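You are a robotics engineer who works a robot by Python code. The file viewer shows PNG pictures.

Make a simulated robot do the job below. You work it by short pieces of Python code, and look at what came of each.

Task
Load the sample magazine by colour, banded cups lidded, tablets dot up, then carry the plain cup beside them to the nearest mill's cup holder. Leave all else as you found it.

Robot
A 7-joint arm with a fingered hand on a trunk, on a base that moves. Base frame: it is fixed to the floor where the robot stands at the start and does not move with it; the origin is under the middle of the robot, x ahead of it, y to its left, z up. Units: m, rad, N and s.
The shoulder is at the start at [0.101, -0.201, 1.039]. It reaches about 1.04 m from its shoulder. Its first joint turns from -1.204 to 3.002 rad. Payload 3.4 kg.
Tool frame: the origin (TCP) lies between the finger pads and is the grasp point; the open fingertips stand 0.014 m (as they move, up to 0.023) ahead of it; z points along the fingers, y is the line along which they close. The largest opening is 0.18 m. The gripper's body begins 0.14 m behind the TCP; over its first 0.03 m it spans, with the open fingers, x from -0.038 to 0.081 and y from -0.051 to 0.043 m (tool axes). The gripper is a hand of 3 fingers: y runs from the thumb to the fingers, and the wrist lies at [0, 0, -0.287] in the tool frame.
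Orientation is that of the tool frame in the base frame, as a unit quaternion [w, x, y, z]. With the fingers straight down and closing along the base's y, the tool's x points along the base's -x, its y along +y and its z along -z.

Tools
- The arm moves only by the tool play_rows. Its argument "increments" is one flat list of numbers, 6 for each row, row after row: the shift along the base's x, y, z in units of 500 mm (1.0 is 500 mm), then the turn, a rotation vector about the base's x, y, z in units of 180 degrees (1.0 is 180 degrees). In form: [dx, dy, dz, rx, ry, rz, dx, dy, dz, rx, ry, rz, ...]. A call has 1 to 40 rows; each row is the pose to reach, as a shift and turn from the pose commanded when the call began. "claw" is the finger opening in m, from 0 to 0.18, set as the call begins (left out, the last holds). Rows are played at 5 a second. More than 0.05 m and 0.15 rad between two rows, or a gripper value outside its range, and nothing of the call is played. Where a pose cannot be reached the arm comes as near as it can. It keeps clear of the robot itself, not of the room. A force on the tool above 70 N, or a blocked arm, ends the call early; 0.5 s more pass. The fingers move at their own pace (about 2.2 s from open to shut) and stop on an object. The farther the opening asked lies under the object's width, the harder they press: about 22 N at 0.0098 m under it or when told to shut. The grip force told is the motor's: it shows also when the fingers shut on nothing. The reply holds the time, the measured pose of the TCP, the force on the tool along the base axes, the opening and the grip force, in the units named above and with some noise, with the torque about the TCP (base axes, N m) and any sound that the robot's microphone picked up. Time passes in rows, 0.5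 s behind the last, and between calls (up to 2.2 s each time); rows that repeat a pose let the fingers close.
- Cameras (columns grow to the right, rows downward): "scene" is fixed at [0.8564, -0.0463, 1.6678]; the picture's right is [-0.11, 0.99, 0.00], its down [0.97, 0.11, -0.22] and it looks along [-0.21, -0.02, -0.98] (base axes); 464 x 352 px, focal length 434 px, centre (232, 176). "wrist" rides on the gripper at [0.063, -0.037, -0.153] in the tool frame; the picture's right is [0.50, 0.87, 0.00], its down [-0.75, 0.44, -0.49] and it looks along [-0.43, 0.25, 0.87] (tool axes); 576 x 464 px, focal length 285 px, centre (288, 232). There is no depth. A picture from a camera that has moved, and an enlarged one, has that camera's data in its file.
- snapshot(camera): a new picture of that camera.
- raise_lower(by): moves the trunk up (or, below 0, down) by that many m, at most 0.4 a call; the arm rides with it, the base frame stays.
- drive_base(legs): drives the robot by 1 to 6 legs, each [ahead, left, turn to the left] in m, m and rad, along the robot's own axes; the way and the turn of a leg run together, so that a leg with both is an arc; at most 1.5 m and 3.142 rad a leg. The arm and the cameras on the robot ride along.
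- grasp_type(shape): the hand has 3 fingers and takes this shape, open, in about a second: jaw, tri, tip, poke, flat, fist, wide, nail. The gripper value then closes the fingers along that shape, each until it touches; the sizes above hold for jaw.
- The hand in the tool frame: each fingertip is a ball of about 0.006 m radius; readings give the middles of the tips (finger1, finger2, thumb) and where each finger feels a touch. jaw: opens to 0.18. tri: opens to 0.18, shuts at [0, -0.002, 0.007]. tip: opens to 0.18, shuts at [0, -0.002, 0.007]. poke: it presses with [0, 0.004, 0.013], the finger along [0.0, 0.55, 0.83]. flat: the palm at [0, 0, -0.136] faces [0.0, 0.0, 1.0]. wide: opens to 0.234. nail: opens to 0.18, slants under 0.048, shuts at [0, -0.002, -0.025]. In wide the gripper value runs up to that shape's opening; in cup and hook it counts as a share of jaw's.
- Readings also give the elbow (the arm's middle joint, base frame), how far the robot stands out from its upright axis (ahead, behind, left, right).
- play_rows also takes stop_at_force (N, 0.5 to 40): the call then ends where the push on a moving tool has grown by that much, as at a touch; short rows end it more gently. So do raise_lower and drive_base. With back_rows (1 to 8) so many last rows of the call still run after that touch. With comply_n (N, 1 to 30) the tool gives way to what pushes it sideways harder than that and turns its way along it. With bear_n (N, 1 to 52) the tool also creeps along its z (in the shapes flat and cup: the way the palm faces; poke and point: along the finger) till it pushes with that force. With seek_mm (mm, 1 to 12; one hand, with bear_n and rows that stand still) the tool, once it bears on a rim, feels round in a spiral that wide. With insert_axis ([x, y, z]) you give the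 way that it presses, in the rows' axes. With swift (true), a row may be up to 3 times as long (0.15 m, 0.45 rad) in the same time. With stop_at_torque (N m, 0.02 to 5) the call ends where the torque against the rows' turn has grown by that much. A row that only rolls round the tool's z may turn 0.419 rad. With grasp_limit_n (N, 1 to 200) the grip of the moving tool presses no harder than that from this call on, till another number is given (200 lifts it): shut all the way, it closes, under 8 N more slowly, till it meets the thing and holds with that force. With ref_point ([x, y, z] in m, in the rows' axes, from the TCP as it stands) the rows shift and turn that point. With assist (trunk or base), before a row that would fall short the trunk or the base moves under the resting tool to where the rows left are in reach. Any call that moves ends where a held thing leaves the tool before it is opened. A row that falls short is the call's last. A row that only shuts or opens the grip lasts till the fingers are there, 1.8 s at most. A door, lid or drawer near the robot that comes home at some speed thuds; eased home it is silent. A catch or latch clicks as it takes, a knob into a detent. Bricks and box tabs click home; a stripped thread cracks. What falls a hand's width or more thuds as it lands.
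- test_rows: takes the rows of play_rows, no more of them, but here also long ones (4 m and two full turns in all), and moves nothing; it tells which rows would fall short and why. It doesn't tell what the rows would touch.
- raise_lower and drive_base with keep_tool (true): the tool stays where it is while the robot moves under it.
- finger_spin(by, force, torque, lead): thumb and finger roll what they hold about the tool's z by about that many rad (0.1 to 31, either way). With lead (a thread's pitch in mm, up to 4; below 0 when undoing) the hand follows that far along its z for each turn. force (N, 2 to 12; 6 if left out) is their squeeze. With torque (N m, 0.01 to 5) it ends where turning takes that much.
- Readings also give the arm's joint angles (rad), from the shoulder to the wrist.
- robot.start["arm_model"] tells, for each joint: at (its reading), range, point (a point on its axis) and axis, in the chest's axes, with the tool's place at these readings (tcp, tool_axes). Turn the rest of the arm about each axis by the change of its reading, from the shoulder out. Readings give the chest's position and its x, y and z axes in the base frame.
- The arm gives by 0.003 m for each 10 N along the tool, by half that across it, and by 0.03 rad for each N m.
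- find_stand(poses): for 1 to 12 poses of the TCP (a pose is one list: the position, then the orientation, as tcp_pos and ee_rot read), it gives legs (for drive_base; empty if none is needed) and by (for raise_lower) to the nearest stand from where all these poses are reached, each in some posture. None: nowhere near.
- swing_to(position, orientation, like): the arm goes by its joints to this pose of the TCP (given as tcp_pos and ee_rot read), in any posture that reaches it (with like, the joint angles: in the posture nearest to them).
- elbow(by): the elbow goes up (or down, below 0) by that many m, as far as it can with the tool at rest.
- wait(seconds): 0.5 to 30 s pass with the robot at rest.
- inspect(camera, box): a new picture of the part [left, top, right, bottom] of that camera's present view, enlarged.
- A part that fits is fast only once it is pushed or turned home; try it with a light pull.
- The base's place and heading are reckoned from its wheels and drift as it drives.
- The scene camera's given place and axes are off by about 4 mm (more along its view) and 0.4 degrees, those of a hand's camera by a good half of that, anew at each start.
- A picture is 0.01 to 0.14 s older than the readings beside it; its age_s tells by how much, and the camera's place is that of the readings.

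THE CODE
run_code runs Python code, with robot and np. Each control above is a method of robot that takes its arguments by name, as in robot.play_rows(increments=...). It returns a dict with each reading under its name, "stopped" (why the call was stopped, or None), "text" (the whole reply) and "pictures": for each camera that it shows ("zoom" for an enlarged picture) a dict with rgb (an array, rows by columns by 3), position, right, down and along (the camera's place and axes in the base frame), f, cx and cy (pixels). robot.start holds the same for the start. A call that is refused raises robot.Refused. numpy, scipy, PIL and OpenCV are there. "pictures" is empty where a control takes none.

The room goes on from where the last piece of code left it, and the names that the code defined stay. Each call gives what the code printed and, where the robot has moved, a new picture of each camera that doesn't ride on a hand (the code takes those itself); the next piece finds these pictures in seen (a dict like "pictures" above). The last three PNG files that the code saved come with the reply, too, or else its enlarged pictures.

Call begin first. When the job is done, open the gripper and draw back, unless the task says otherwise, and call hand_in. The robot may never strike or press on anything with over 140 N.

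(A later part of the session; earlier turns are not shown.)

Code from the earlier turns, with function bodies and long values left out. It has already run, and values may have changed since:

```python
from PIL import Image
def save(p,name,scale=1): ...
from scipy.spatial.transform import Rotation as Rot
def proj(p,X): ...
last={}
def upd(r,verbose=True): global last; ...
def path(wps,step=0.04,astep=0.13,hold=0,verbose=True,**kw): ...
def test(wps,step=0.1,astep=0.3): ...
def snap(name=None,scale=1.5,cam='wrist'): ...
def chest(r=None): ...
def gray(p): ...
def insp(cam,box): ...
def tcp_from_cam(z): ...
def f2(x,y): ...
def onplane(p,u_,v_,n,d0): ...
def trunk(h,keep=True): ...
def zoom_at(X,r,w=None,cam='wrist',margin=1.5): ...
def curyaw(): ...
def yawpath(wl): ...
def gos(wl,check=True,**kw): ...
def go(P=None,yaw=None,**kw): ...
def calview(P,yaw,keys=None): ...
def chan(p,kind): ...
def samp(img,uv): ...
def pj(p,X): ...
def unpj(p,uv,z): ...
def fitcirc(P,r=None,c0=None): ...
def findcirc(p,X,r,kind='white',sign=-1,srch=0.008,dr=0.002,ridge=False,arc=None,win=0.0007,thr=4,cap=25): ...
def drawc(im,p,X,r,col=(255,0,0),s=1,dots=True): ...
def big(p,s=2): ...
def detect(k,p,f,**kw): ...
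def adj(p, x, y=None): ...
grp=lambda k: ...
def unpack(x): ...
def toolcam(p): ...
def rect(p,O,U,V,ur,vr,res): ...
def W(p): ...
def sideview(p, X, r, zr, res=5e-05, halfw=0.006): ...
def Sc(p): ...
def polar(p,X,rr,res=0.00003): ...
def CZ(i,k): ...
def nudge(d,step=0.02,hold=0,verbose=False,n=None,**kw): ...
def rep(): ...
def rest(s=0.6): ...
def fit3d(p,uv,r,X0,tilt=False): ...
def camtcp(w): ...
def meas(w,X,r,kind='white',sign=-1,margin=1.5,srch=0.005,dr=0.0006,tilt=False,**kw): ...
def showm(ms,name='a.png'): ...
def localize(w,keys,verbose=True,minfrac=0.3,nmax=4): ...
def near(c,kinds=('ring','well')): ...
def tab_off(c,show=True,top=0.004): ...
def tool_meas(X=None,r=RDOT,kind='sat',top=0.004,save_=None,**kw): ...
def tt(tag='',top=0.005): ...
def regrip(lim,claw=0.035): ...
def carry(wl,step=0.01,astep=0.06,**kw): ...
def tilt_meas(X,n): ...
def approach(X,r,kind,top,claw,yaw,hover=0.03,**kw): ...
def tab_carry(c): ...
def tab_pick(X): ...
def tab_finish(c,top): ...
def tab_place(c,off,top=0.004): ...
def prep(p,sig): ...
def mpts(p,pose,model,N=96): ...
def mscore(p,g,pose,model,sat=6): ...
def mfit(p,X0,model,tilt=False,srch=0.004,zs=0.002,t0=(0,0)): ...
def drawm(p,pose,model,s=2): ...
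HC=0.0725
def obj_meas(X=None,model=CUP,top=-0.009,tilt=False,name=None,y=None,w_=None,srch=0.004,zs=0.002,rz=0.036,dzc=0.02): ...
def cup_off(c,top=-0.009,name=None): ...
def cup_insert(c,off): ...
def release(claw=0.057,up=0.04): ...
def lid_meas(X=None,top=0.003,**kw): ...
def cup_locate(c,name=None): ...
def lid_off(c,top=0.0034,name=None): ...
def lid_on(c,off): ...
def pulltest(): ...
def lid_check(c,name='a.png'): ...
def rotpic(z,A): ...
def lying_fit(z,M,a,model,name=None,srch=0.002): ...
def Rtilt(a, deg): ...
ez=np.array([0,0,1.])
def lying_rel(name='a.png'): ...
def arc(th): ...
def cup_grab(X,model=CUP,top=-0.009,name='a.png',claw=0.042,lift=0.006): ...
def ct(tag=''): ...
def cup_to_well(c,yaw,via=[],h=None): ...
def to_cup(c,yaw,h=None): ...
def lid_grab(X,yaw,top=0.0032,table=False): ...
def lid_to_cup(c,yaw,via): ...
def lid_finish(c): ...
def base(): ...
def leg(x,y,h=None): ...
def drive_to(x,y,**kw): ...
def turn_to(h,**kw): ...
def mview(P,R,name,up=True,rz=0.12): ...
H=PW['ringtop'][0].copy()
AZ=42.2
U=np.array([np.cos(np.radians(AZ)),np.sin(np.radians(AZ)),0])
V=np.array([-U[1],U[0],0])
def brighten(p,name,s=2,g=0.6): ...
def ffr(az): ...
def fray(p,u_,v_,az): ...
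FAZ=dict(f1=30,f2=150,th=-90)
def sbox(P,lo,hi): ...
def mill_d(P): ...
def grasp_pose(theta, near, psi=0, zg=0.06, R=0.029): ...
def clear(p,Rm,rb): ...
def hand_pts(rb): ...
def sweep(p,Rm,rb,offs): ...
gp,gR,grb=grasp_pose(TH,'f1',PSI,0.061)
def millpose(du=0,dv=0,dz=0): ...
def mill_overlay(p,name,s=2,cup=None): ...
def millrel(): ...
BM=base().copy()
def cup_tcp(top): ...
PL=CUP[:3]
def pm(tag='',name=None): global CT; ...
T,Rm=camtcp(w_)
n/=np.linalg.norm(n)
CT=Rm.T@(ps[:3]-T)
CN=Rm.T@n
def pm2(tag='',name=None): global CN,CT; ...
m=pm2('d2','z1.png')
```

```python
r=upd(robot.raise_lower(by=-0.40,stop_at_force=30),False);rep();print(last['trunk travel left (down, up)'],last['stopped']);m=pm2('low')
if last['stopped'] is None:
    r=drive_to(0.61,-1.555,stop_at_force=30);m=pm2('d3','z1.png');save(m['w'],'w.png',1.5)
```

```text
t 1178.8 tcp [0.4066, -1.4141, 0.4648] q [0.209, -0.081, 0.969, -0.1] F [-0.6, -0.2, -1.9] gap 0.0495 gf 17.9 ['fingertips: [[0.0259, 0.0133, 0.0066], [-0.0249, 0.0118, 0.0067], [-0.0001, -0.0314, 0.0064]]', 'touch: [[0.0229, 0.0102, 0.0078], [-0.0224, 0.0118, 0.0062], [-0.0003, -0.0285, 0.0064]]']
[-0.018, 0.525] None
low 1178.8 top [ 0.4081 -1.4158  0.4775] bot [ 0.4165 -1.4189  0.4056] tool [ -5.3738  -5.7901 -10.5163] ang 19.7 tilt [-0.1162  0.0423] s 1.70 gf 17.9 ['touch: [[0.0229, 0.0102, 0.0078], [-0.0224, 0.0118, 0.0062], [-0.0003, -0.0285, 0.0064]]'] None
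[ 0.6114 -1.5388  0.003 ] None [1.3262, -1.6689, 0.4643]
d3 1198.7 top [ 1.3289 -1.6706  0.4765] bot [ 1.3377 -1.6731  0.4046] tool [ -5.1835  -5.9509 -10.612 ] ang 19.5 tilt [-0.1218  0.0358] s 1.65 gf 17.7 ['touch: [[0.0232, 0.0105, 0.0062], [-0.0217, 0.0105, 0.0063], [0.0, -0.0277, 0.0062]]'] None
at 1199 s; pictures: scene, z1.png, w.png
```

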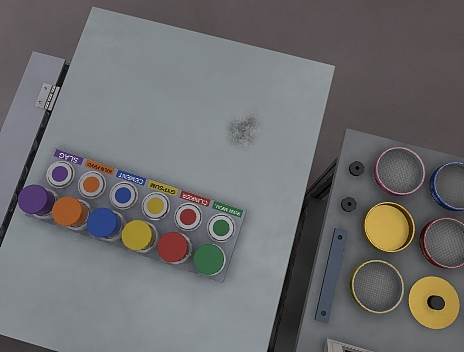

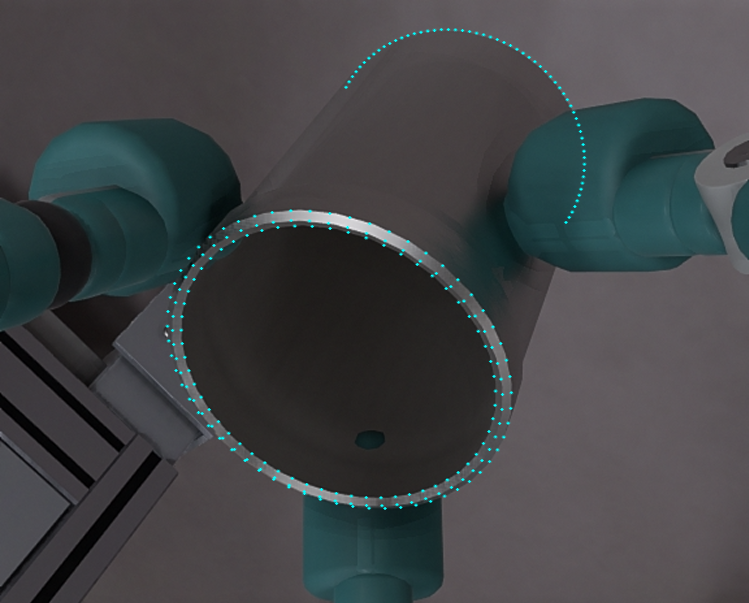

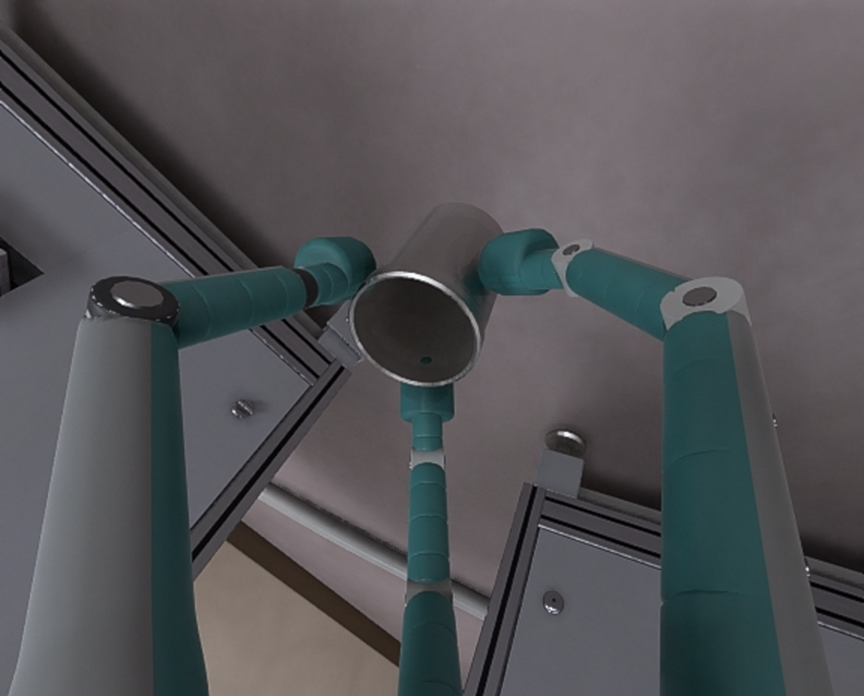

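```python
r=turn_to(42.2,stop_at_force=30);m=pm2('turn');mill_overlay(m['w'],'w.png')
A=np.stack([U,V,ez],1);T,Rm=camtcp(m['w']);print(A.T@(T-H)-gp, A.T@(np.r_[base()[:2],0]-H), A.T@(np.r_[BM[:2],0]-H))
```

```text
[ 0.6115 -1.5431  0.729 ] None [1.2315, -1.1582, 0.4635]
turn 1205.0 top [ 1.2332 -1.1593  0.4776] bot [ 1.2417 -1.1553  0.4057] tool [ -5.0874  -5.8369 -10.8365] ang 19.2 tilt [-0.1195 -0.0549] s 1.69 gf 17.4 ['touch: [[0.0223, 0.0109, 0.0065], [-0.0218, 0.0107, 0.0056], [0.0, -0.0281, 0.0059]]'] None
[-0.3523  0.0269  0.0113] [-1.0746  0.1589 -0.393 ] [-0.8882  0.154  -0.393 ]
at 1205 s; pictures: scene, w.png
```

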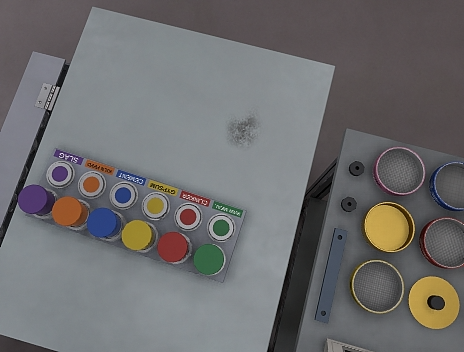

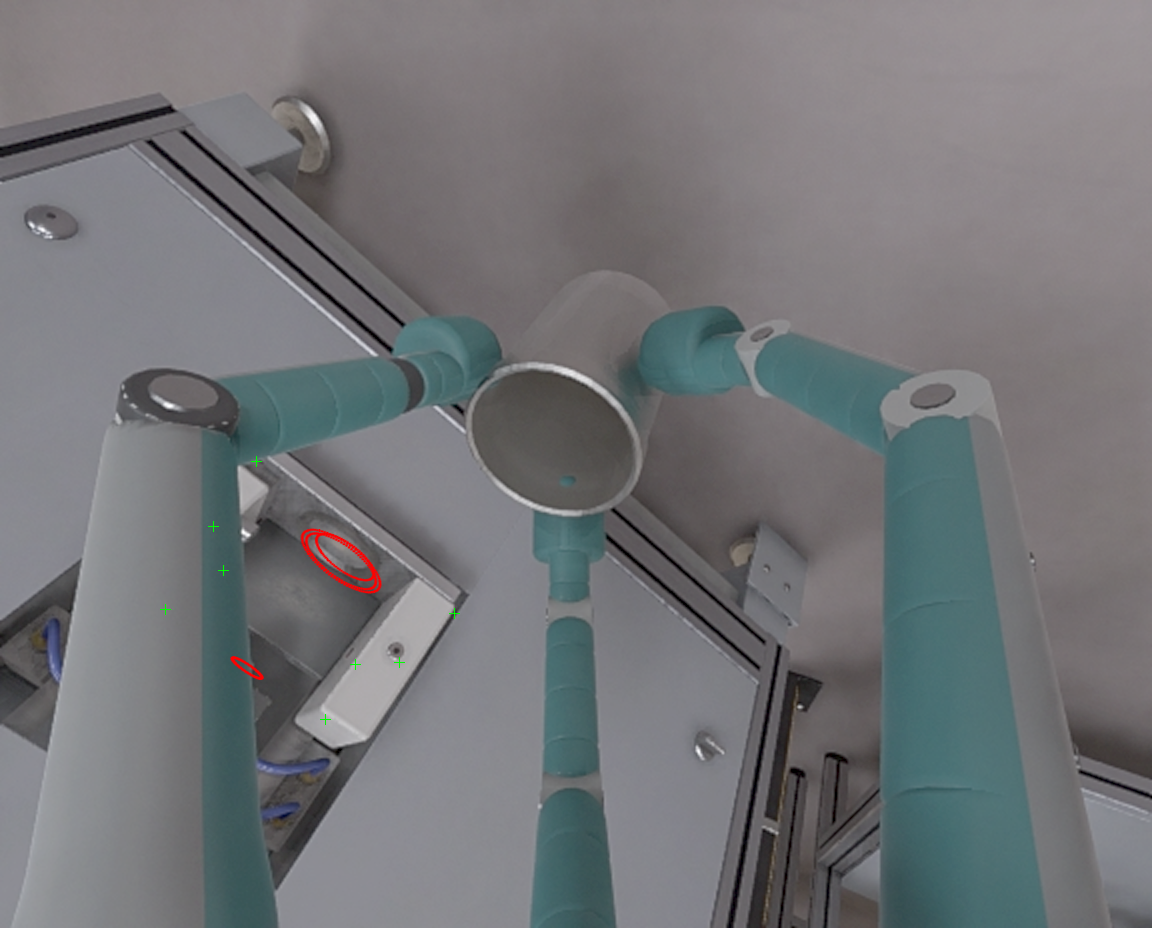

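```python
wA=m['w'];zA=W(zoom_at(H+ez*0.04,0.12,wA,margin=1.1));mill_overlay(zA,'zA.png')
r=upd(robot.drive_base(legs=[[0.17,-0.005,0]],stop_at_force=30),False);print(base(),r['stopped']);rest(1.0)
m=pm2('near');wB=m['w'];zB=W(zoom_at(H+ez*0.04,0.12,wB,margin=1.1));mill_overlay(zB,'zB.png');mill_overlay(wB,'w.png')
A=np.stack([U,V,ez],1);T,Rm=camtcp(m['w']);print(A.T@(T-H)-gp, A.T@(np.r_[base()[:2],0]-H))
```

```text
[ 0.7399 -1.4349  0.728 ] None
near 1209.9 top [ 1.3607 -1.0544  0.4763] bot [ 1.3697 -1.0506  0.4044] tool [ -5.1512  -5.7125 -10.599 ] ang 19.0 tilt [-0.1254 -0.0528] s 1.51 gf 17.7 ['mean force: [0.13, 0.14, -2.0]', 'touch: [[0.0224, 0.0108, 0.007], [-0.0222, 0.011, 0.0068], [-0.0004, -0.0279, 0.0059]]'] None
[-0.1875  0.0188  0.0102] [-0.907   0.1529 -0.393 ]
at 1210 s; pictures: scene, zA.png, zB.png, w.png
```

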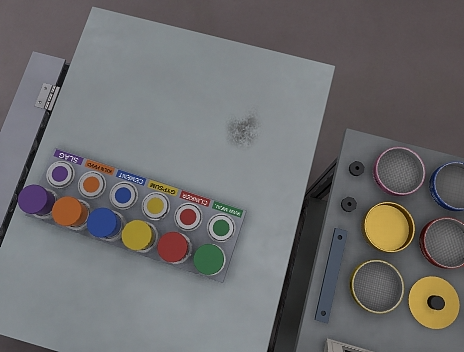

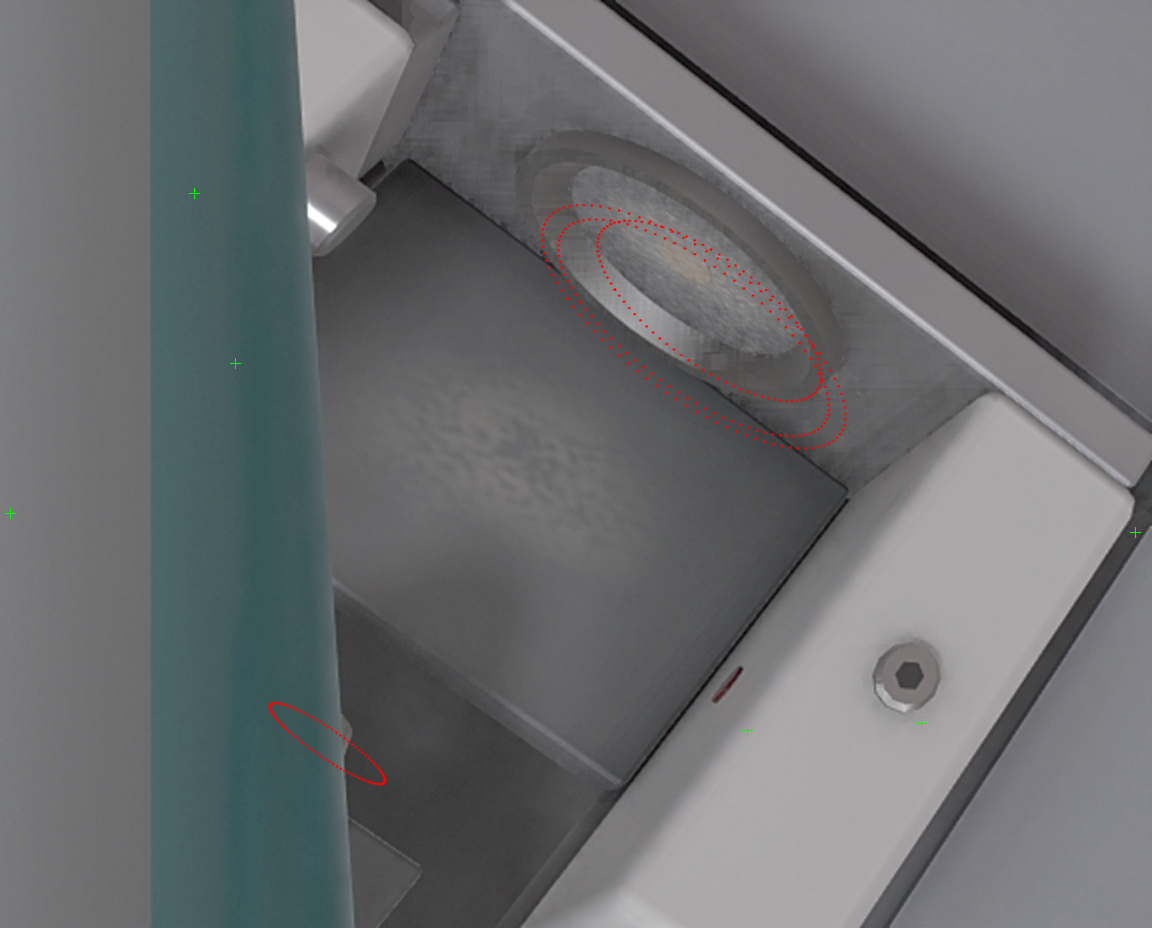

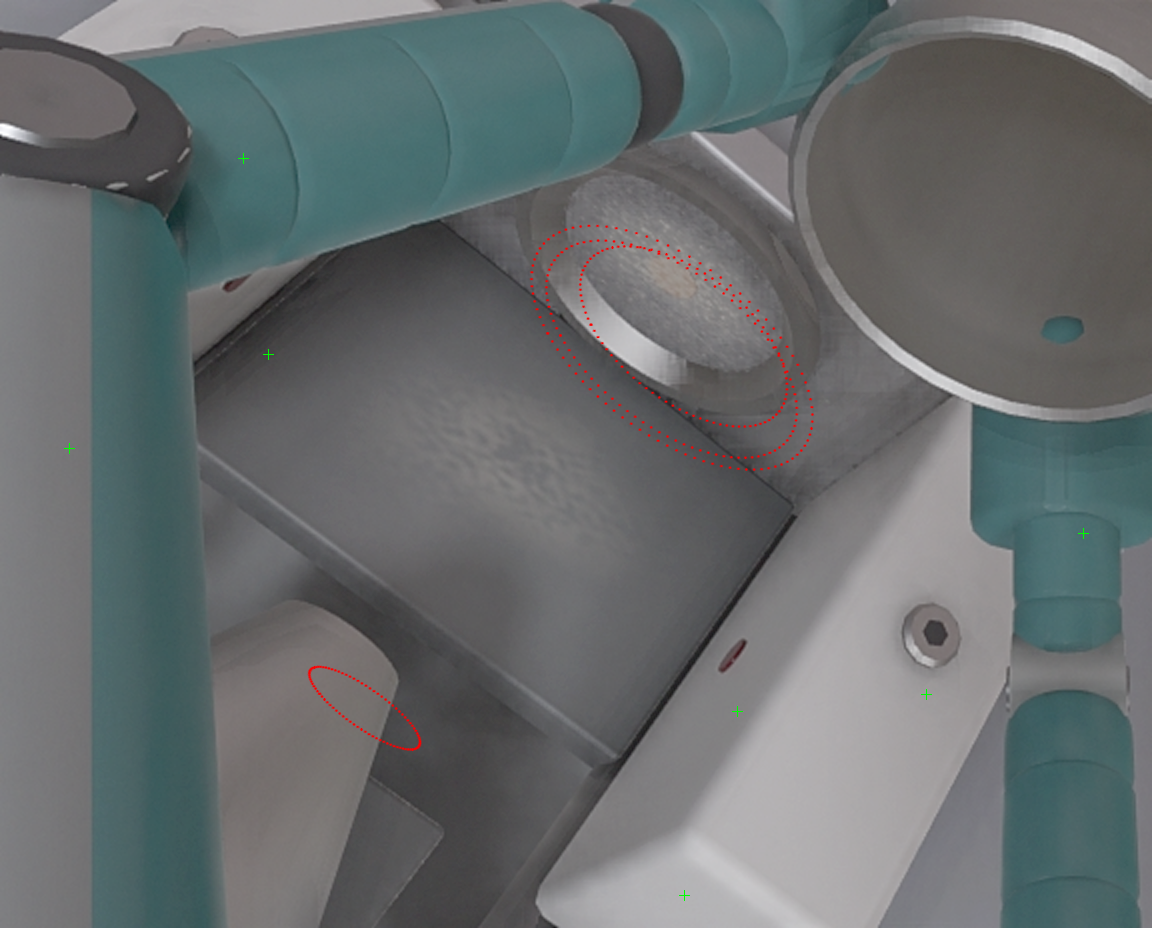

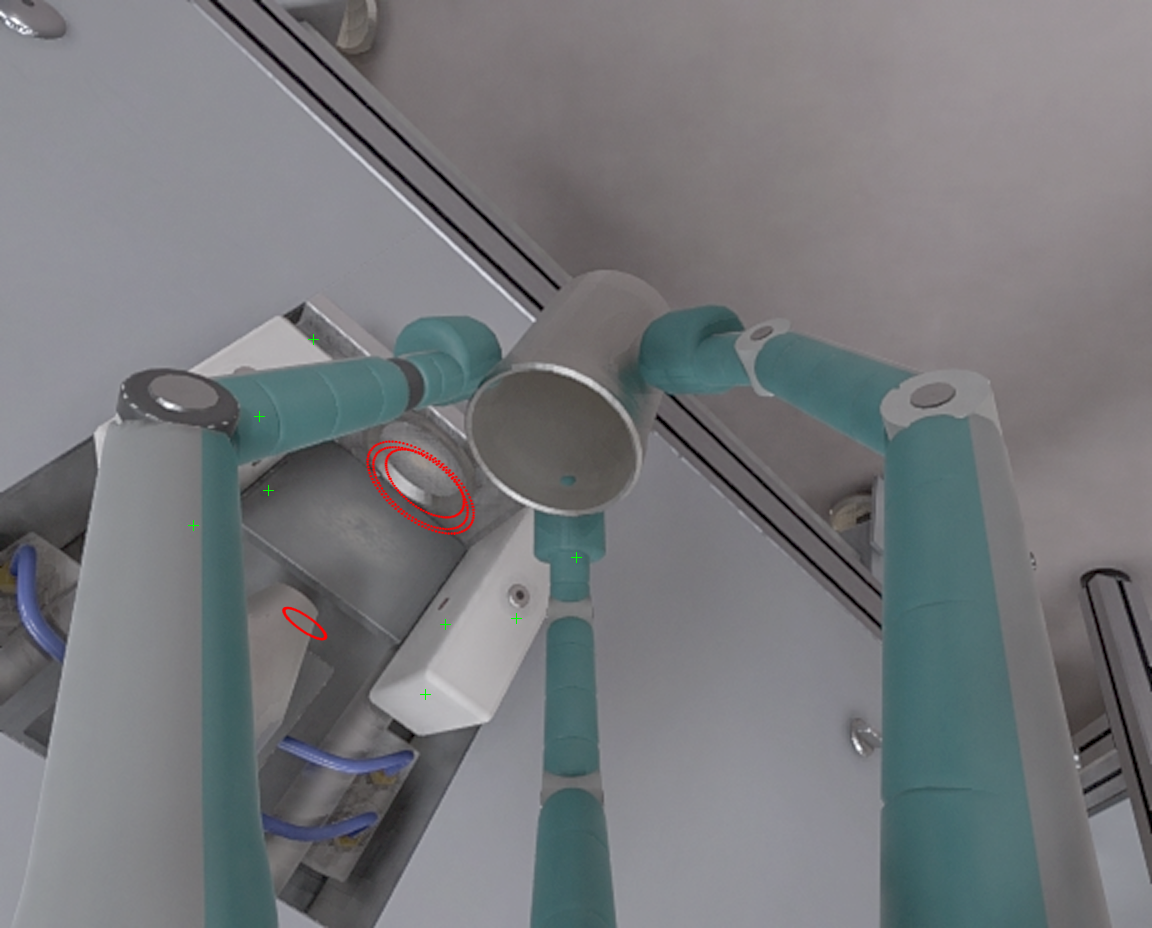

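```python
from scipy.optimize import least_squares
H_old,AZ_old=H.copy(),AZ
print(AZ)
def hfit(obs,zw=0.002,azw=0.01):
    az0=np.arctan2(U[1],U[0])
    def frame(x):
        a=az0+x[3];return H+x[:3],np.array([np.cos(a),np.sin(a),0]),np.array([-np.sin(a),np.cos(a),0])
    def res(x):
        h,u,v=frame(x);out=[]
        for p,s,px,L,sg in obs:
            L=np.array(L)/1000;P=h+u*L[0]+v*L[1]+ez*L[2];d=np.linalg.norm(P-p['position'])
            out+=list((proj(p,P)-np.array(px)/s)/p['f']*d*1000/sg)
        return np.r_[out,x[2]/zw,x[3]/azw]
    r=least_squares(res,np.zeros(4),x_scale=0.001);print('shift uvz',np.stack([U,V,ez])@r.x[:3]*1000,'daz',np.degrees(r.x[3]),'res',np.round(r.fun,1))
    return frame(r.x)
obs=[(zB,2,(935,633),(-47.2,78.5,56),0.5),(zB,2,(733,655),(1,59,61),0.7),(zB,2,(238,282),(1,-59,61),1.5),(zB,2,(680,272),(-1,0,0),1.0),(zB,2,(690,845),(-43.5,60,110),1.5),(wB,2,(303,303),(-42.5,-93.5,0),1.5)]
H,U,V=hfit(obs)
mill_overlay(zB,'zB.png');mill_overlay(wB,'w.png')
A=np.stack([U,V,ez],1);T,Rm=camtcp(wB);print(H,A.T@(T-H)-gp, A.T@(np.r_[base()[:2],0]-H),(Rot.from_matrix(Rm)*millpose()[1].inv()).as_rotvec())
```

```text
42.2
shift uvz [-19.684  -10.4041  -0.2778] daz 0.18274471007344723 res [-0.3  0.2  0.7  0.7  0.2 -0.7 -0.2 -0.1 -1.4 -0.7  0.6 -0.4 -0.1  0.3]
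[ 1.5067 -0.9599  0.3927] [-0.1677  0.0298  0.0105] [-0.8868  0.1661 -0.3927] [-0.0033  0.0033 -0.0192]
at 1210 s; pictures: zB.png, w.png
```

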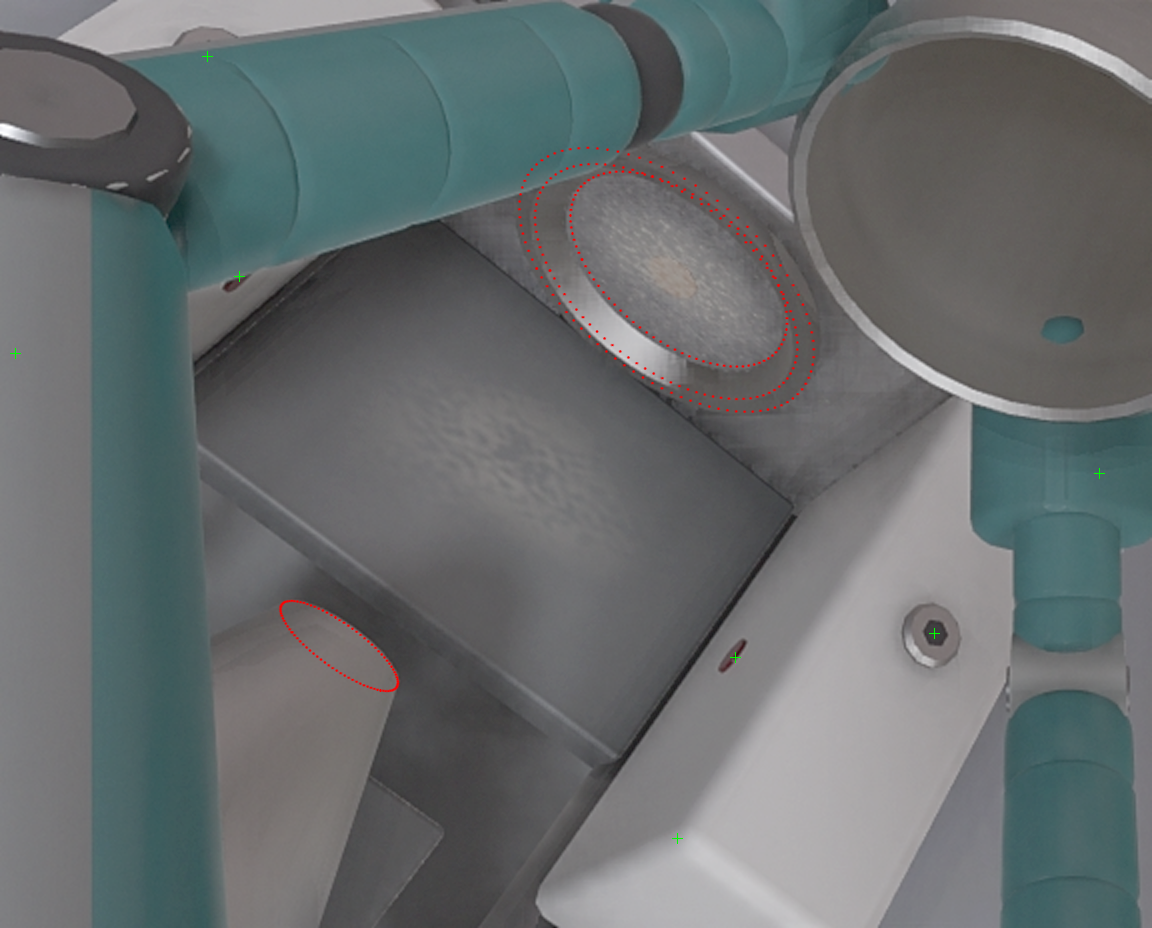

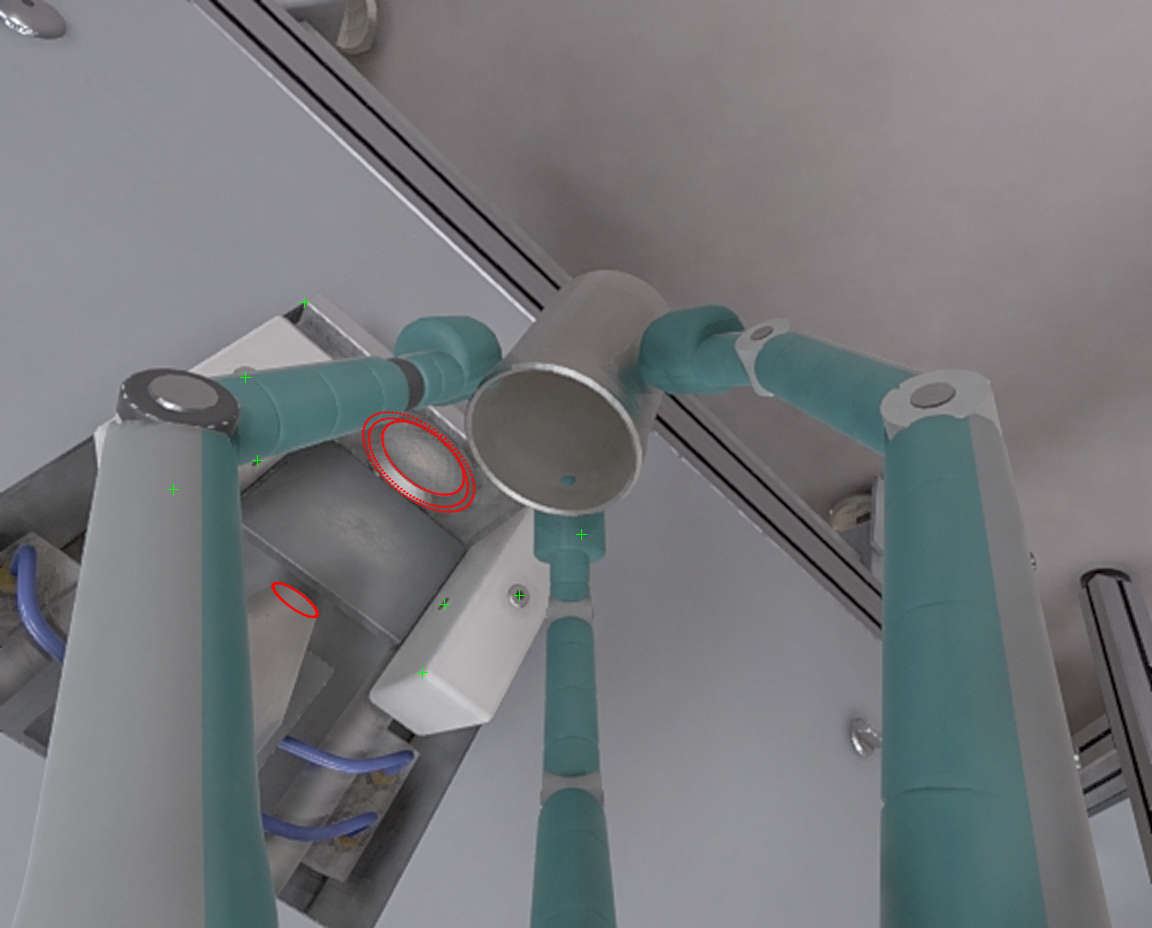

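```python
m=pm2('now','z1.png')
n0=gR@CN;print('cup axis in uvz at nominal',n0,np.degrees(np.arccos(n0[2])))
rv=np.cross(n0,ez);rv=rv/np.linalg.norm(rv)*np.arccos(n0[2])
CB=CT-CN*HC
for f in (0,0.25,0.5,0.75,1.0):
    R_=Rot.from_rotvec(rv*f).as_matrix()@gR;n_=R_@CN;til=np.arccos(n_[2])
    p_=np.array([0,0,0.0245*np.sin(til)])-R_@CB
    print(f,'tilt %.1f'%np.degrees(til),'p-gp',np.round((p_-gp)*1000,1))
    print('   closed',sweep(p_,R_,0.030,[[-du,0,0.008] for du in np.arange(0,0.12,0.004)]+[[0,0,0]]), clear(p_+[0,0,0.008],R_,0.030))
    print('   open',clear(p_,R_,0.034))
    for up in (0.015,0.021,0.027): print('   retreat',up,sweep(p_,R_,0.034,[[0,0,u_] for u_ in np.linspace(0,up,5)]+[[-du,0,up] for du in np.arange(0,0.12,0.004)]))
```

```text
now 1209.9 top [ 1.3607 -1.0544  0.4763] bot [ 1.3696 -1.0507  0.4045] tool [ -5.0915  -5.7348 -10.6745] ang 19.1 tilt [-0.1243 -0.0521] s 1.50 gf 17.7 ['mean force: [0.13, 0.14, -2.0]', 'touch: [[0.0224, 0.0108, 0.007], [-0.0222, 0.011, 0.0068], [-0.0004, -0.0279, 0.0059]]'] None
cup axis in uvz at nominal [-0.1312  0.0422  0.9905] 7.923714727785766
0 tilt 7.9 p-gp [-5.6  4.2  2.1]
   closed (1.2, 'L', 'f2mid', 30) {'L': (3.4, 'f2mid'), 'R': (14.9, 'thmid'), 'pin': (23.9, 'thpad'), 'plate': (35.5, 'f1pad'), 'back': (13.8, 'f2pad'), 'funnel': (11.7, 'thpad'), 'chute': (20.1, 'palm'), 'panel': (24.0, 'f2prox')}
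   open {'L': (-0.4, 'f2mid'), 'R': (10.7, 'thmid'), 'pin': (17.6, 'thpad'), 'plate': (25.8, 'f1pad'), 'back': (11.3, 'f2pad'), 'funnel': (16.8, 'thprox'), 'chute': (16.3, 'palm'), 'panel': (28.7, 'f2prox')}
   retreat 0.015 (-0.4, 'L', 'f2mid', 0)
   retreat 0.021 (-0.4, 'L', 'f2mid', 0)
   retreat 0.027 (-0.4, 'L', 'f2mid', 0)
0.25 tilt 5.9 p-gp [-3.6  3.6  1.6]
   closed (2.0, 'L', 'f2mid', 30) {'L': (4.1, 'f2mid'), 'R': (13.7, 'thmid'), 'pin': (24.0, 'thpad'), 'plate': (36.1, 'f1pad'), 'back': (11.3, 'f2pad'), 'funnel': (12.3, 'thpad'), 'chute': (15.0, 'palm'), 'panel': (19.8, 'f2prox')}
   open {'L': (0.7, 'f2mid'), 'R': (9.3, 'thmid'), 'pin': (18.1, 'thpad'), 'plate': (26.6, 'f1pad'), 'back': (8.8, 'f2pad'), 'funnel': (13.3, 'thprox'), 'chute': (10.2, 'palm'), 'panel': (24.9, 'f2prox')}
   retreat 0.015 (0.7, 'L', 'f2mid', 0)
   retreat 0.021 (0.7, 'L', 'f2mid', 0)
   retreat 0.027 (0.7, 'L', 'f2mid', 0)
0.5 tilt 4.0 p-gp [-1.7  3.   1. ]
   closed (2.8, 'L', 'f2mid', 30) {'L': (5.0, 'f2mid'), 'R': (12.4, 'thmid'), 'pin': (24.3, 'thpad'), 'plate': (36.7, 'f1pad'), 'back': (8.9, 'f2pad'), 'funnel': (9.5, 'thprox'), 'chute': (10.6, 'palm'), 'panel': (15.9, 'f2prox')}
   open {'L': (1.4, 'f2mid'), 'R': (7.9, 'thmid'), 'pin': (18.8, 'thpad'), 'plate': (27.3, 'f1pad'), 'back': (6.3, 'f2pad'), 'funnel': (9.7, 'thprox'), 'chute': (4.5, 'palm'), 'panel': (20.3, 'f2prox')}
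   retreat 0.015 (1.4, 'L', 'f2mid', 0)
   retreat 0.021 (1.4, 'L', 'f2mid', 0)
   retreat 0.027 (1.4, 'L', 'f2mid', 0)
0.75 tilt 2.0 p-gp [0.3 2.3 0.4]
   closed (0.3, 'chute', 'palm', 30) {'L': (5.8, 'f2mid'), 'R': (11.0, 'thmid'), 'pin': (24.7, 'thpad'), 'plate': (37.3, 'f1pad'), 'back': (6.4, 'f2pad'), 'funnel': (5.9, 'thprox'), 'chute': (7.7, 'palm'), 'panel': (11.4, 'f2prox')}
   open {'L': (2.2, 'f2mid'), 'R': (6.5, 'thmid'), 'pin': (19.6, 'thpad'), 'plate': (28.0, 'f1pad'), 'back': (3.8, 'f2pad'), 'funnel': (5.8, 'thprox'), 'chute': (0.3, 'palm'), 'panel': (16.2, 'f2prox')}
   retreat 0.015 (0.3, 'chute', 'palm', 0)
   retreat 0.021 (0.3, 'chute', 'palm', 0)
   retreat 0.027 (-1.1, 'panel', 'f2prox', 4)
1.0 tilt 0.0 p-gp [ 2.3  1.7 -0.3]
   closed (-1.3, 'chute', 'palm', 30) {'L': (6.5, 'f2mid'), 'R': (9.6, 'thmid'), 'pin': (25.2, 'thpad'), 'plate': (37.7, 'f1pad'), 'back': (3.9, 'f2pad'), 'funnel': (2.8, 'thprox'), 'chute': (6.7, 'palm'), 'panel': (7.2, 'f2prox')}
   open {'L': (3.2, 'f2mid'), 'R': (5.0, 'thmid'), 'pin': (20.6, 'thpad'), 'plate': (28.6, 'f1pad'), 'back': (1.3, 'f2pad'), 'funnel': (1.9, 'thprox'), 'chute': (-1.3, 'palm'), 'panel': (10.2, 'palm')}
   retreat 0.015 (-1.3, 'chute', 'palm', 0)
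   retreat 0.021 (-1.4, 'panel', 'f2prox', 4)
   retreat 0.027 (-4.4, 'panel', 'f2prox', 4)
at 1210 s; pictures: z1.png
```

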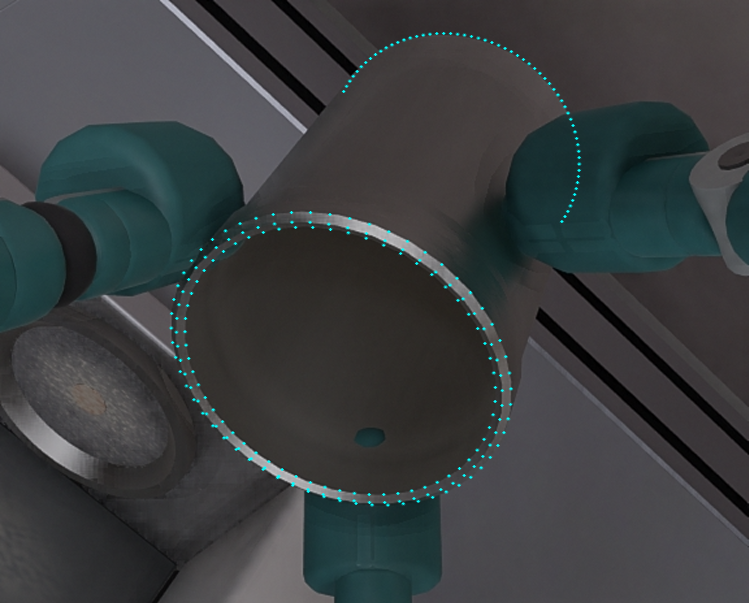

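```python
print(FAZ)
ft=np.array(last['fingertips']);rbs=dict(zip(['f1','f2','th'],np.hypot(ft[:,0],ft[:,1])));print(rbs)
def hp_asym(rbs):
    N=[];P=[];R=[]
    for k,rb in rbs.items():
        n,p,r=hand_pts(rb)
        for a,b,c in zip(n,p,r):
            if a.startswith(k) or (k=='th' and a in('palm','cam')): N.append(a);P.append(b);R.append(c)
    return N,np.array(P),np.array(R)
def sw(hp,p,R_,offs):
    n,P,r=hp;Wp=p+P@R_.T;Wp=(Wp[None]+np.array(offs)[:,None]).reshape(-1,3);rr=np.tile(r,len(offs));D=mill_d(Wp)
    out={}
    for k in D:
        i=int((D[k]-rr).argmin());out[k]=(round(float((D[k]-rr)[i]*1000),1),n[i%len(n)])
    return out
hpC=hp_asym(rbs);hpO=hand_pts(0.034)
offs=[[-du,0,0.010] for du in np.arange(0,0.10,0.005)]+[[0,0,0]]
def posefor(rv,c=(0,0)):
    R_=Rot.from_rotvec(rv).as_matrix()@gR;n_=R_@CN;til=np.arccos(n_[2])
    return np.array([c[0],c[1],0.0245*np.sin(til)])-R_@CB,R_,til
res=[]
for rx in np.radians([0,1,2,3,4,5]):
  for ry in np.radians([0,1,2,3,4]):
    for rz in np.radians([-6,-4,-2,0,2,4]):
        p_,R_,til=posefor([rx,ry,rz]);d=sw(hpC,p_,R_,offs);k=min(d,key=lambda k:d[k][0])
        res.append((d[k][0],np.round(np.degrees([rx,ry,rz])),round(np.degrees(til),1),np.round((p_-gp)*1000,1),k,d[k][1],d['L'][0],d['R'][0]))
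res.sort(key=lambda a:-(a[0]-0.5*a[2]))
for a in res[:14]: print(a)
print('nominal open',sw(hpO,gp+[0,-0.001,0],gR,[[0,0,0]]))
```

```text
{'f1': 30, 'f2': 150, 'th': -90}
{'f1': np.float64(0.02793223943761044), 'f2': np.float64(0.027511815643464898), 'th': np.float64(0.031400159235265034)}
(7.7, array([ 3.,  2., -6.]), np.float64(5.4), array([-3. ,  2. ,  1.6]), 'chute', 'palm', 9.4, 7.9)
(8.0, array([ 3.,  1., -6.]), np.float64(6.4), array([-4. ,  2.1,  1.8]), 'R', 'thmid', 9.6, 8.0)
(7.3, array([ 2.,  2., -6.]), np.float64(5.5), array([-3. ,  3.1,  1.5]), 'L', 'f2mid', 7.3, 10.0)
(8.1, array([ 3.,  0., -6.]), np.float64(7.4), array([-5.1,  2.2,  2.1]), 'R', 'thmid', 9.7, 8.1)
(7.0, array([ 3.,  2., -4.]), np.float64(5.5), array([-3.2,  1.7,  1.6]), 'R', 'thmid', 8.8, 7.0)
(7.4, array([ 2.,  1., -6.]), np.float64(6.5), array([-4. ,  3.1,  1.8]), 'L', 'f2mid', 7.4, 10.1)
(6.7, array([ 2.,  2., -4.]), np.float64(5.5), array([-3.2,  2.8,  1.5]), 'L', 'f2mid', 6.7, 9.1)
(7.6, array([ 2.,  0., -6.]), np.float64(7.4), array([-5. ,  3.2,  2.1]), 'L', 'f2mid', 7.6, 10.2)
(7.1, array([ 3.,  1., -4.]), np.float64(6.5), array([-4.2,  1.8,  1.9]), 'R', 'thmid', 9.0, 7.1)
(6.1, array([ 3.,  3., -2.]), np.float64(4.5), array([-2.3,  1.4,  1.3]), 'chute', 'palm', 8.1, 6.2)
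(6.0, array([ 2.,  3., -2.]), np.float64(4.5), array([-2.3,  2.4,  1.3]), 'L', 'f2mid', 6.0, 8.3)
(6.9, array([ 2.,  1., -4.]), np.float64(6.5), array([-4.2,  2.8,  1.8]), 'L', 'f2mid', 6.9, 9.2)
(6.2, array([ 2.,  2., -2.]), np.float64(5.5), array([-3.3,  2.5,  1.5]), 'L', 'f2mid', 6.2, 8.3)
(7.2, array([ 3.,  0., -4.]), np.float64(7.5), array([-5.3,  1.8,  2.1]), 'R', 'thmid', 9.2, 7.2)
nominal open {'L': (4.0, 'f2mid'), 'R': (5.1, 'thmid'), 'pin': (18.3, 'thpad'), 'plate': (23.8, 'f1pad'), 'back': (5.7, 'f2pad'), 'funnel': (12.3, 'f2prox'), 'chute': (9.5, 'palm'), 'panel': (26.4, 'f2prox')}
at 1210 s; pictures: none, as the robot has not moved
```

```python
def cupd(P):
    r=np.hypot(P[:,0],P[:,1])-0.0255;dz=P[:,2]-HC
    return np.where((r>0)&(dz>0),np.hypot(r,dz),np.maximum(r,dz))
def cupclear(hp,p,R_,offs):
    n,P,r=hp;out={}
    for k in('f1','f2','th'):
        idx=[i for i,a in enumerate(n) if a.startswith(k)];best=(1,)
        for j,o in enumerate(offs):
            d=cupd(p+o+P[idx]@R_.T)-r[idx]
            if d.min()<best[0]: best=(d.min(),n[idx[int(d.argmin())]],j)
        out[k]=(round(best[0]*1000,1),)+best[1:]
    return out
print('nominal',cupclear(hpO,gp+[0,-0.001,0],gR,[np.zeros(3)]))
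print('nominal retreat',cupclear(hpO,gp+[0,-0.001,0],gR,[np.array([-du,0,0.021]) for du in np.arange(0,0.1,0.004)]))
for rvd in ([2.5,2,-5],[2.5,1,-5],[2.5,3,-4],[2.5,2,-8]):
    p_,R_,til=posefor(np.radians(rvd));print(rvd,'tilt',np.degrees(til),(p_-gp)*1000);print('  in',sw(hpC,p_,R_,offs))
    balls=np.array([hpO[1][i] for i,a in enumerate(hpO[0]) if a.endswith('ball')])@R_.T
    r=least_squares(lambda x:np.hypot(*(balls[:,:2]+x[:2]).T)-x[2],[0,0,0.03]);po=np.r_[r.x[:2],p_[2]]
    print('  open at',(po-gp)*1000,'R',r.x[2],'depths',HC-(po+balls)[:,2]);print('  ',sw(hpO,po,R_,[[0,0,0]]),cupclear(hpO,po,R_,[np.zeros(3)]))
    for up in(0.02,0.023,0.026):
        o=[np.array([0,0,u_]) for u_ in np.linspace(0,up,5)]+[np.array([-du,0,up]) for du in np.arange(0,0.10,0.004)]
        d=sw(hpO,po,R_,o);print('   up',up,{k:v for k,v in d.items() if v[0]<9},cupclear(hpO,po,R_,o[5:]))
```

```text
nominal {'f1': (np.float64(-0.5), 'f1ball', 0), 'f2': (np.float64(-0.6), 'f2pad', 0), 'th': (np.float64(-0.8), 'thpad', 0)}
nominal retreat {'f1': (np.float64(-0.5), 'f1ball', 0), 'f2': (np.float64(3.3), 'f2ball', 3), 'th': (np.float64(6.4), 'thball', 1)}
[2.5, 2, -5] tilt 5.434679255307508 [-3.0849  2.4058  1.5446]
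  in {'L': (8.0, 'f2mid'), 'R': (8.5, 'thmid'), 'pin': (15.5, 'thpad'), 'plate': (29.4, 'f1pad'), 'back': (9.9, 'f2pad'), 'funnel': (9.9, 'f2prox'), 'chute': (8.0, 'palm'), 'panel': (14.3, 'f2prox')}
  open at [0.4465 0.2267 1.5446] R 0.03254632172233108 depths [0.0314 0.0097 0.0109]
   {'L': (8.2, 'f2mid'), 'R': (5.1, 'thmid'), 'pin': (16.4, 'thpad'), 'plate': (27.1, 'f1pad'), 'back': (1.9, 'f2pad'), 'funnel': (7.9, 'f2prox'), 'chute': (5.1, 'palm'), 'panel': (17.6, 'f2prox')} {'f1': (np.float64(0.5), 'f1ball', 0), 'f2': (np.float64(0.2), 'f2pad', 0), 'th': (np.float64(-1.3), 'thpad', 0)}
   up 0.02 {'L': (8.2, 'f2mid'), 'R': (5.1, 'thmid'), 'back': (1.9, 'f2pad'), 'funnel': (5.4, 'f2pad'), 'chute': (5.1, 'palm'), 'panel': (4.2, 'f2prox')} {'f1': (np.float64(0.5), 'f1ball', 0), 'f2': (np.float64(3.8), 'f2ball', 3), 'th': (np.float64(5.0), 'thball', 0)}
   up 0.023 {'L': (8.2, 'f2mid'), 'R': (5.1, 'thmid'), 'back': (1.9, 'f2pad'), 'funnel': (3.9, 'f2pad'), 'chute': (5.1, 'palm'), 'panel': (1.7, 'f2prox')} {'f1': (np.float64(0.5), 'f1ball', 0), 'f2': (np.float64(6.8), 'f2ball', 3), 'th': (np.float64(7.5), 'thball', 0)}
   up 0.026 {'L': (8.2, 'f2mid'), 'R': (5.1, 'thmid'), 'back': (1.9, 'f2pad'), 'funnel': (2.5, 'f2pad'), 'chute': (5.1, 'palm'), 'panel': (-0.5, 'f2prox')} {'f1': (np.float64(0.5), 'f1ball', 0), 'f2': (np.float64(9.8), 'f2ball', 3), 'th': (np.float64(10.2), 'thball', 0)}
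[2.5, 1, -5] tilt 6.433059681128989 [-4.1193  2.4543  1.8225]
  in {'L': (8.2, 'f2mid'), 'R': (8.6, 'thmid'), 'pin': (15.0, 'thpad'), 'plate': (29.1, 'f1pad'), 'back': (11.3, 'f2pad'), 'funnel': (9.9, 'f2pad'), 'chute': (10.9, 'palm'), 'panel': (16.4, 'f2prox')}
  open at [0.2424 0.3341 1.8225] R 0.03244129782500351 depths [0.0316 0.009  0.0105]
   {'L': (8.3, 'f2mid'), 'R': (5.3, 'thmid'), 'pin': (16.4, 'thpad'), 'plate': (26.8, 'f1pad'), 'back': (2.4, 'f2pad'), 'funnel': (8.4, 'f2prox'), 'chute': (7.2, 'palm'), 'panel': (19.1, 'f2prox')} {'f1': (np.float64(0.4), 'f1ball', 0), 'f2': (np.float64(0.0), 'f2pad', 0), 'th': (np.float64(-1.4), 'thpad', 0)}
   up 0.02 {'L': (8.3, 'f2mid'), 'R': (5.3, 'thmid'), 'back': (2.4, 'f2pad'), 'funnel': (5.1, 'f2pad'), 'chute': (7.2, 'palm'), 'panel': (5.0, 'f2prox')} {'f1': (np.float64(0.4), 'f1ball', 0), 'f2': (np.float64(4.5), 'f2ball', 3), 'th': (np.float64(5.3), 'thball', 0)}
   up 0.023 {'L': (8.3, 'f2mid'), 'R': (5.3, 'thmid'), 'back': (2.4, 'f2pad'), 'funnel': (3.6, 'f2pad'), 'chute': (7.2, 'palm'), 'panel': (2.8, 'f2prox')} {'f1': (np.float64(0.4), 'f1ball', 0), 'f2': (np.float64(7.5), 'f2ball', 3), 'th': (np.float64(7.8), 'thball', 0)}
   up 0.026 {'L': (8.3, 'f2mid'), 'R': (5.3, 'thmid'), 'back': (2.4, 'f2pad'), 'funnel': (2.2, 'f2pad'), 'chute': (7.2, 'palm'), 'panel': (0.9, 'f2prox')} {'f1': (np.float64(0.4), 'f1ball', 0), 'f2': (np.float64(10.5), 'f2ball', 3), 'th': (np.float64(10.5), 'thball', 0)}
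[2.5, 3, -4] tilt 4.456780691304192 [-2.1406  2.2135  1.2557]
  in {'L': (7.6, 'f2mid'), 'R': (8.0, 'thmid'), 'pin': (16.4, 'thpad'), 'plate': (29.6, 'f1pad'), 'back': (9.2, 'f2pad'), 'funnel': (9.2, 'f2prox'), 'chute': (5.4, 'palm'), 'panel': (13.1, 'f2prox')}
  open at [0.6164 0.055  1.2557] R 0.032646972954225945 depths [0.0313 0.0105 0.0113]
   {'L': (7.6, 'f2mid'), 'R': (4.6, 'thmid'), 'pin': (16.9, 'thpad'), 'plate': (27.4, 'f1pad'), 'back': (2.0, 'f2pad'), 'funnel': (7.2, 'f2prox'), 'chute': (3.4, 'palm'), 'panel': (16.7, 'f2prox')} {'f1': (np.float64(0.6), 'f1ball', 0), 'f2': (np.float64(0.4), 'f2pad', 0), 'th': (np.float64(-1.3), 'thpad', 0)}
   up 0.02 {'L': (7.6, 'f2mid'), 'R': (4.6, 'thmid'), 'back': (2.0, 'f2pad'), 'funnel': (6.0, 'f2pad'), 'chute': (3.4, 'palm'), 'panel': (3.7, 'f2prox')} {'f1': (np.float64(0.6), 'f1ball', 0), 'f2': (np.float64(3.0), 'f2ball', 3), 'th': (np.float64(4.8), 'thball', 0)}
   up 0.023 {'L': (7.6, 'f2mid'), 'R': (4.6, 'thmid'), 'back': (2.0, 'f2pad'), 'funnel': (4.6, 'f2pad'), 'chute': (3.4, 'palm'), 'panel': (1.4, 'f2prox')} {'f1': (np.float64(0.6), 'f1ball', 0), 'f2': (np.float64(6.0), 'f2ball', 3), 'th': (np.float64(7.2), 'thball', 0)}
   up 0.026 {'L': (7.6, 'f2mid'), 'R': (4.6, 'thmid'), 'back': (2.0, 'f2pad'), 'funnel': (3.3, 'f2pad'), 'chute': (3.4, 'palm'), 'panel': (-1.0, 'f2prox')} {'f1': (np.float64(0.6), 'f1ball', 0), 'f2': (np.float64(9.0), 'f2ball', 3), 'th': (np.float64(9.9), 'thball', 0)}
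[2.5, 2, -8] tilt 5.37399846430678 [-2.7889  2.8538  1.5239]
  in {'L': (9.0, 'f2mid'), 'R': (9.8, 'thmid'), 'pin': (14.8, 'thpad'), 'plate': (29.4, 'f1pad'), 'back': (8.3, 'f2pad'), 'funnel': (9.7, 'f2pad'), 'chute': (7.2, 'palm'), 'panel': (12.4, 'f2prox')}
  open at [0.5598 0.4383 1.5239] R 0.03255082798701122 depths [0.0314 0.0098 0.0109]
   {'L': (9.5, 'f2mid'), 'R': (6.2, 'thmid'), 'pin': (15.1, 'thpad'), 'plate': (27.1, 'f1pad'), 'back': (0.3, 'f2pad'), 'funnel': (7.9, 'f2prox'), 'chute': (4.3, 'palm'), 'panel': (15.8, 'f2prox')} {'f1': (np.float64(0.6), 'f1ball', 0), 'f2': (np.float64(0.2), 'f2pad', 0), 'th': (np.float64(-1.3), 'thpad', 0)}
   up 0.02 {'R': (6.2, 'thmid'), 'back': (0.3, 'f2pad'), 'funnel': (4.1, 'f2pad'), 'chute': (4.3, 'palm'), 'panel': (2.3, 'f2prox')} {'f1': (np.float64(0.6), 'f1ball', 0), 'f2': (np.float64(3.7), 'f2ball', 3), 'th': (np.float64(5.0), 'thball', 0)}
   up 0.023 {'R': (6.2, 'thmid'), 'back': (0.3, 'f2pad'), 'funnel': (2.7, 'f2pad'), 'chute': (4.3, 'palm'), 'panel': (0.4, 'f2prox')} {'f1': (np.float64(0.6), 'f1ball', 0), 'f2': (np.float64(6.7), 'f2ball', 3), 'th': (np.float64(7.5), 'thball', 0)}
   up 0.026 {'R': (6.2, 'thmid'), 'back': (0.3, 'f2pad'), 'funnel': (1.4, 'f2pad'), 'chute': (4.3, 'palm'), 'panel': (-2.2, 'f2prox')} {'f1': (np.float64(0.6), 'f1ball', 0), 'f2': (np.float64(9.7), 'f2ball', 3), 'th': (np.float64(10.2), 'thball', 0)}
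at 1210 s; pictures: none, as the robot has not moved
```

```python
RV=np.radians([2.3,1.5,-3.5])
def inspose(du=0,dv=0,dz=0):
    global CB
    CB=CT-CN*HC
    A=np.stack([U,V,ez],1);p_,R_,til=posefor(RV,(-0.0005,-0.0005))
    return H+A@(p_+[du,dv,dz]),Rot.from_matrix(A@R_)
print(test([inspose(-0.11,0,0.01),inspose(-0.05,0,0.01),inspose(0,0,0.01),inspose(0,0,0),inspose(0,0,0.022)]))
print(last['joint angles'],last['trunk travel left (down, up)'])
```

```text
every row is in reach
fingertips at the last pose, as now bent (base frame): [[1.477, -0.974, 0.46], [1.507, -0.937, 0.479], [1.523, -0.984, 0.477]]
[1.082, 0.452, -0.955, 2.009, 0.246, -1.815, -0.764] [-0.02, 0.523]
at 1210 s; pictures: scene
```

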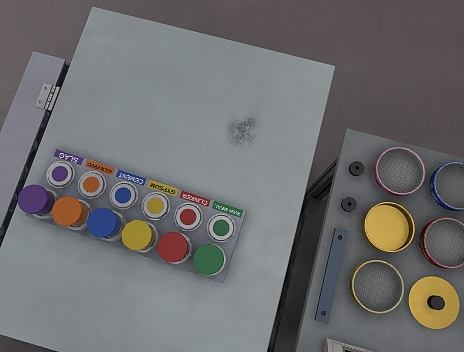

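```python
def state(tag='',name=None):
    m=pm2(tag);A=np.stack([U,V,ez],1);T,Rm=camtcp(m['w']);p0,R0=inspose()
    print('  tcp-ins',A.T@(T-p0)*1000,'rot err deg',np.degrees(A.T@(Rot.from_matrix(Rm)*R0.inv()).as_rotvec()),'cup bot',A.T@(m['bot']-H)*1000,'axis',A.T@m['n'],'F',last['force'])
    if name:
        z=W(zoom_at(H+ez*0.05,0.125,m['w'],margin=1.1));mill_overlay(z,name);m['zm']=z
    return m
path([inspose(-0.11,0,0.010)],step=0.008,astep=0.02,hold=4,stop_at_force=4)
m=state('pre','z1.png');mill_overlay(m['w'],'w.png')
```

```text
t 1214.0 tcp [1.4175, -1.0385, 0.465] q [0.216, -0.403, 0.889, -0.005] F [0.7, -0.7, -1.6] gap 0.0497 gf 16.7 stopped None
    ['mean force: [-0.1, 0.0, -1.84]', 'touch: [[0.0225, 0.0114, 0.0067], [-0.0222, 0.0111, 0.0068], [0.0, -0.0286, 0.0061]]', "joints allow a turn about the tool's z of: [4.712, -3.142]"]
pre 1214.0 top [ 1.4196 -1.0384  0.4768] bot [ 1.4257 -1.0335  0.4047] tool [ -5.017   -5.7509 -10.7983] ang 19.0 tilt [-0.0841 -0.0684] s 1.53 gf 16.7 ['mean force: [-0.1, 0.0, -1.84]', 'touch: [[0.0225, 0.0114, 0.0067], [-0.0222, 0.0111, 0.0068], [0.0, -0.0286, 0.0061]]'] None
  tcp-ins [-109.1376    0.4616    9.3679] rot err deg [ 0.2527 -0.1811  0.3282] cup bot [-109.4268    0.2714   11.9485] axis [-0.1076  0.0062  0.9942] F [0.7, -0.7, -1.6]
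at 1214 s; pictures: scene, z1.png, w.png
```

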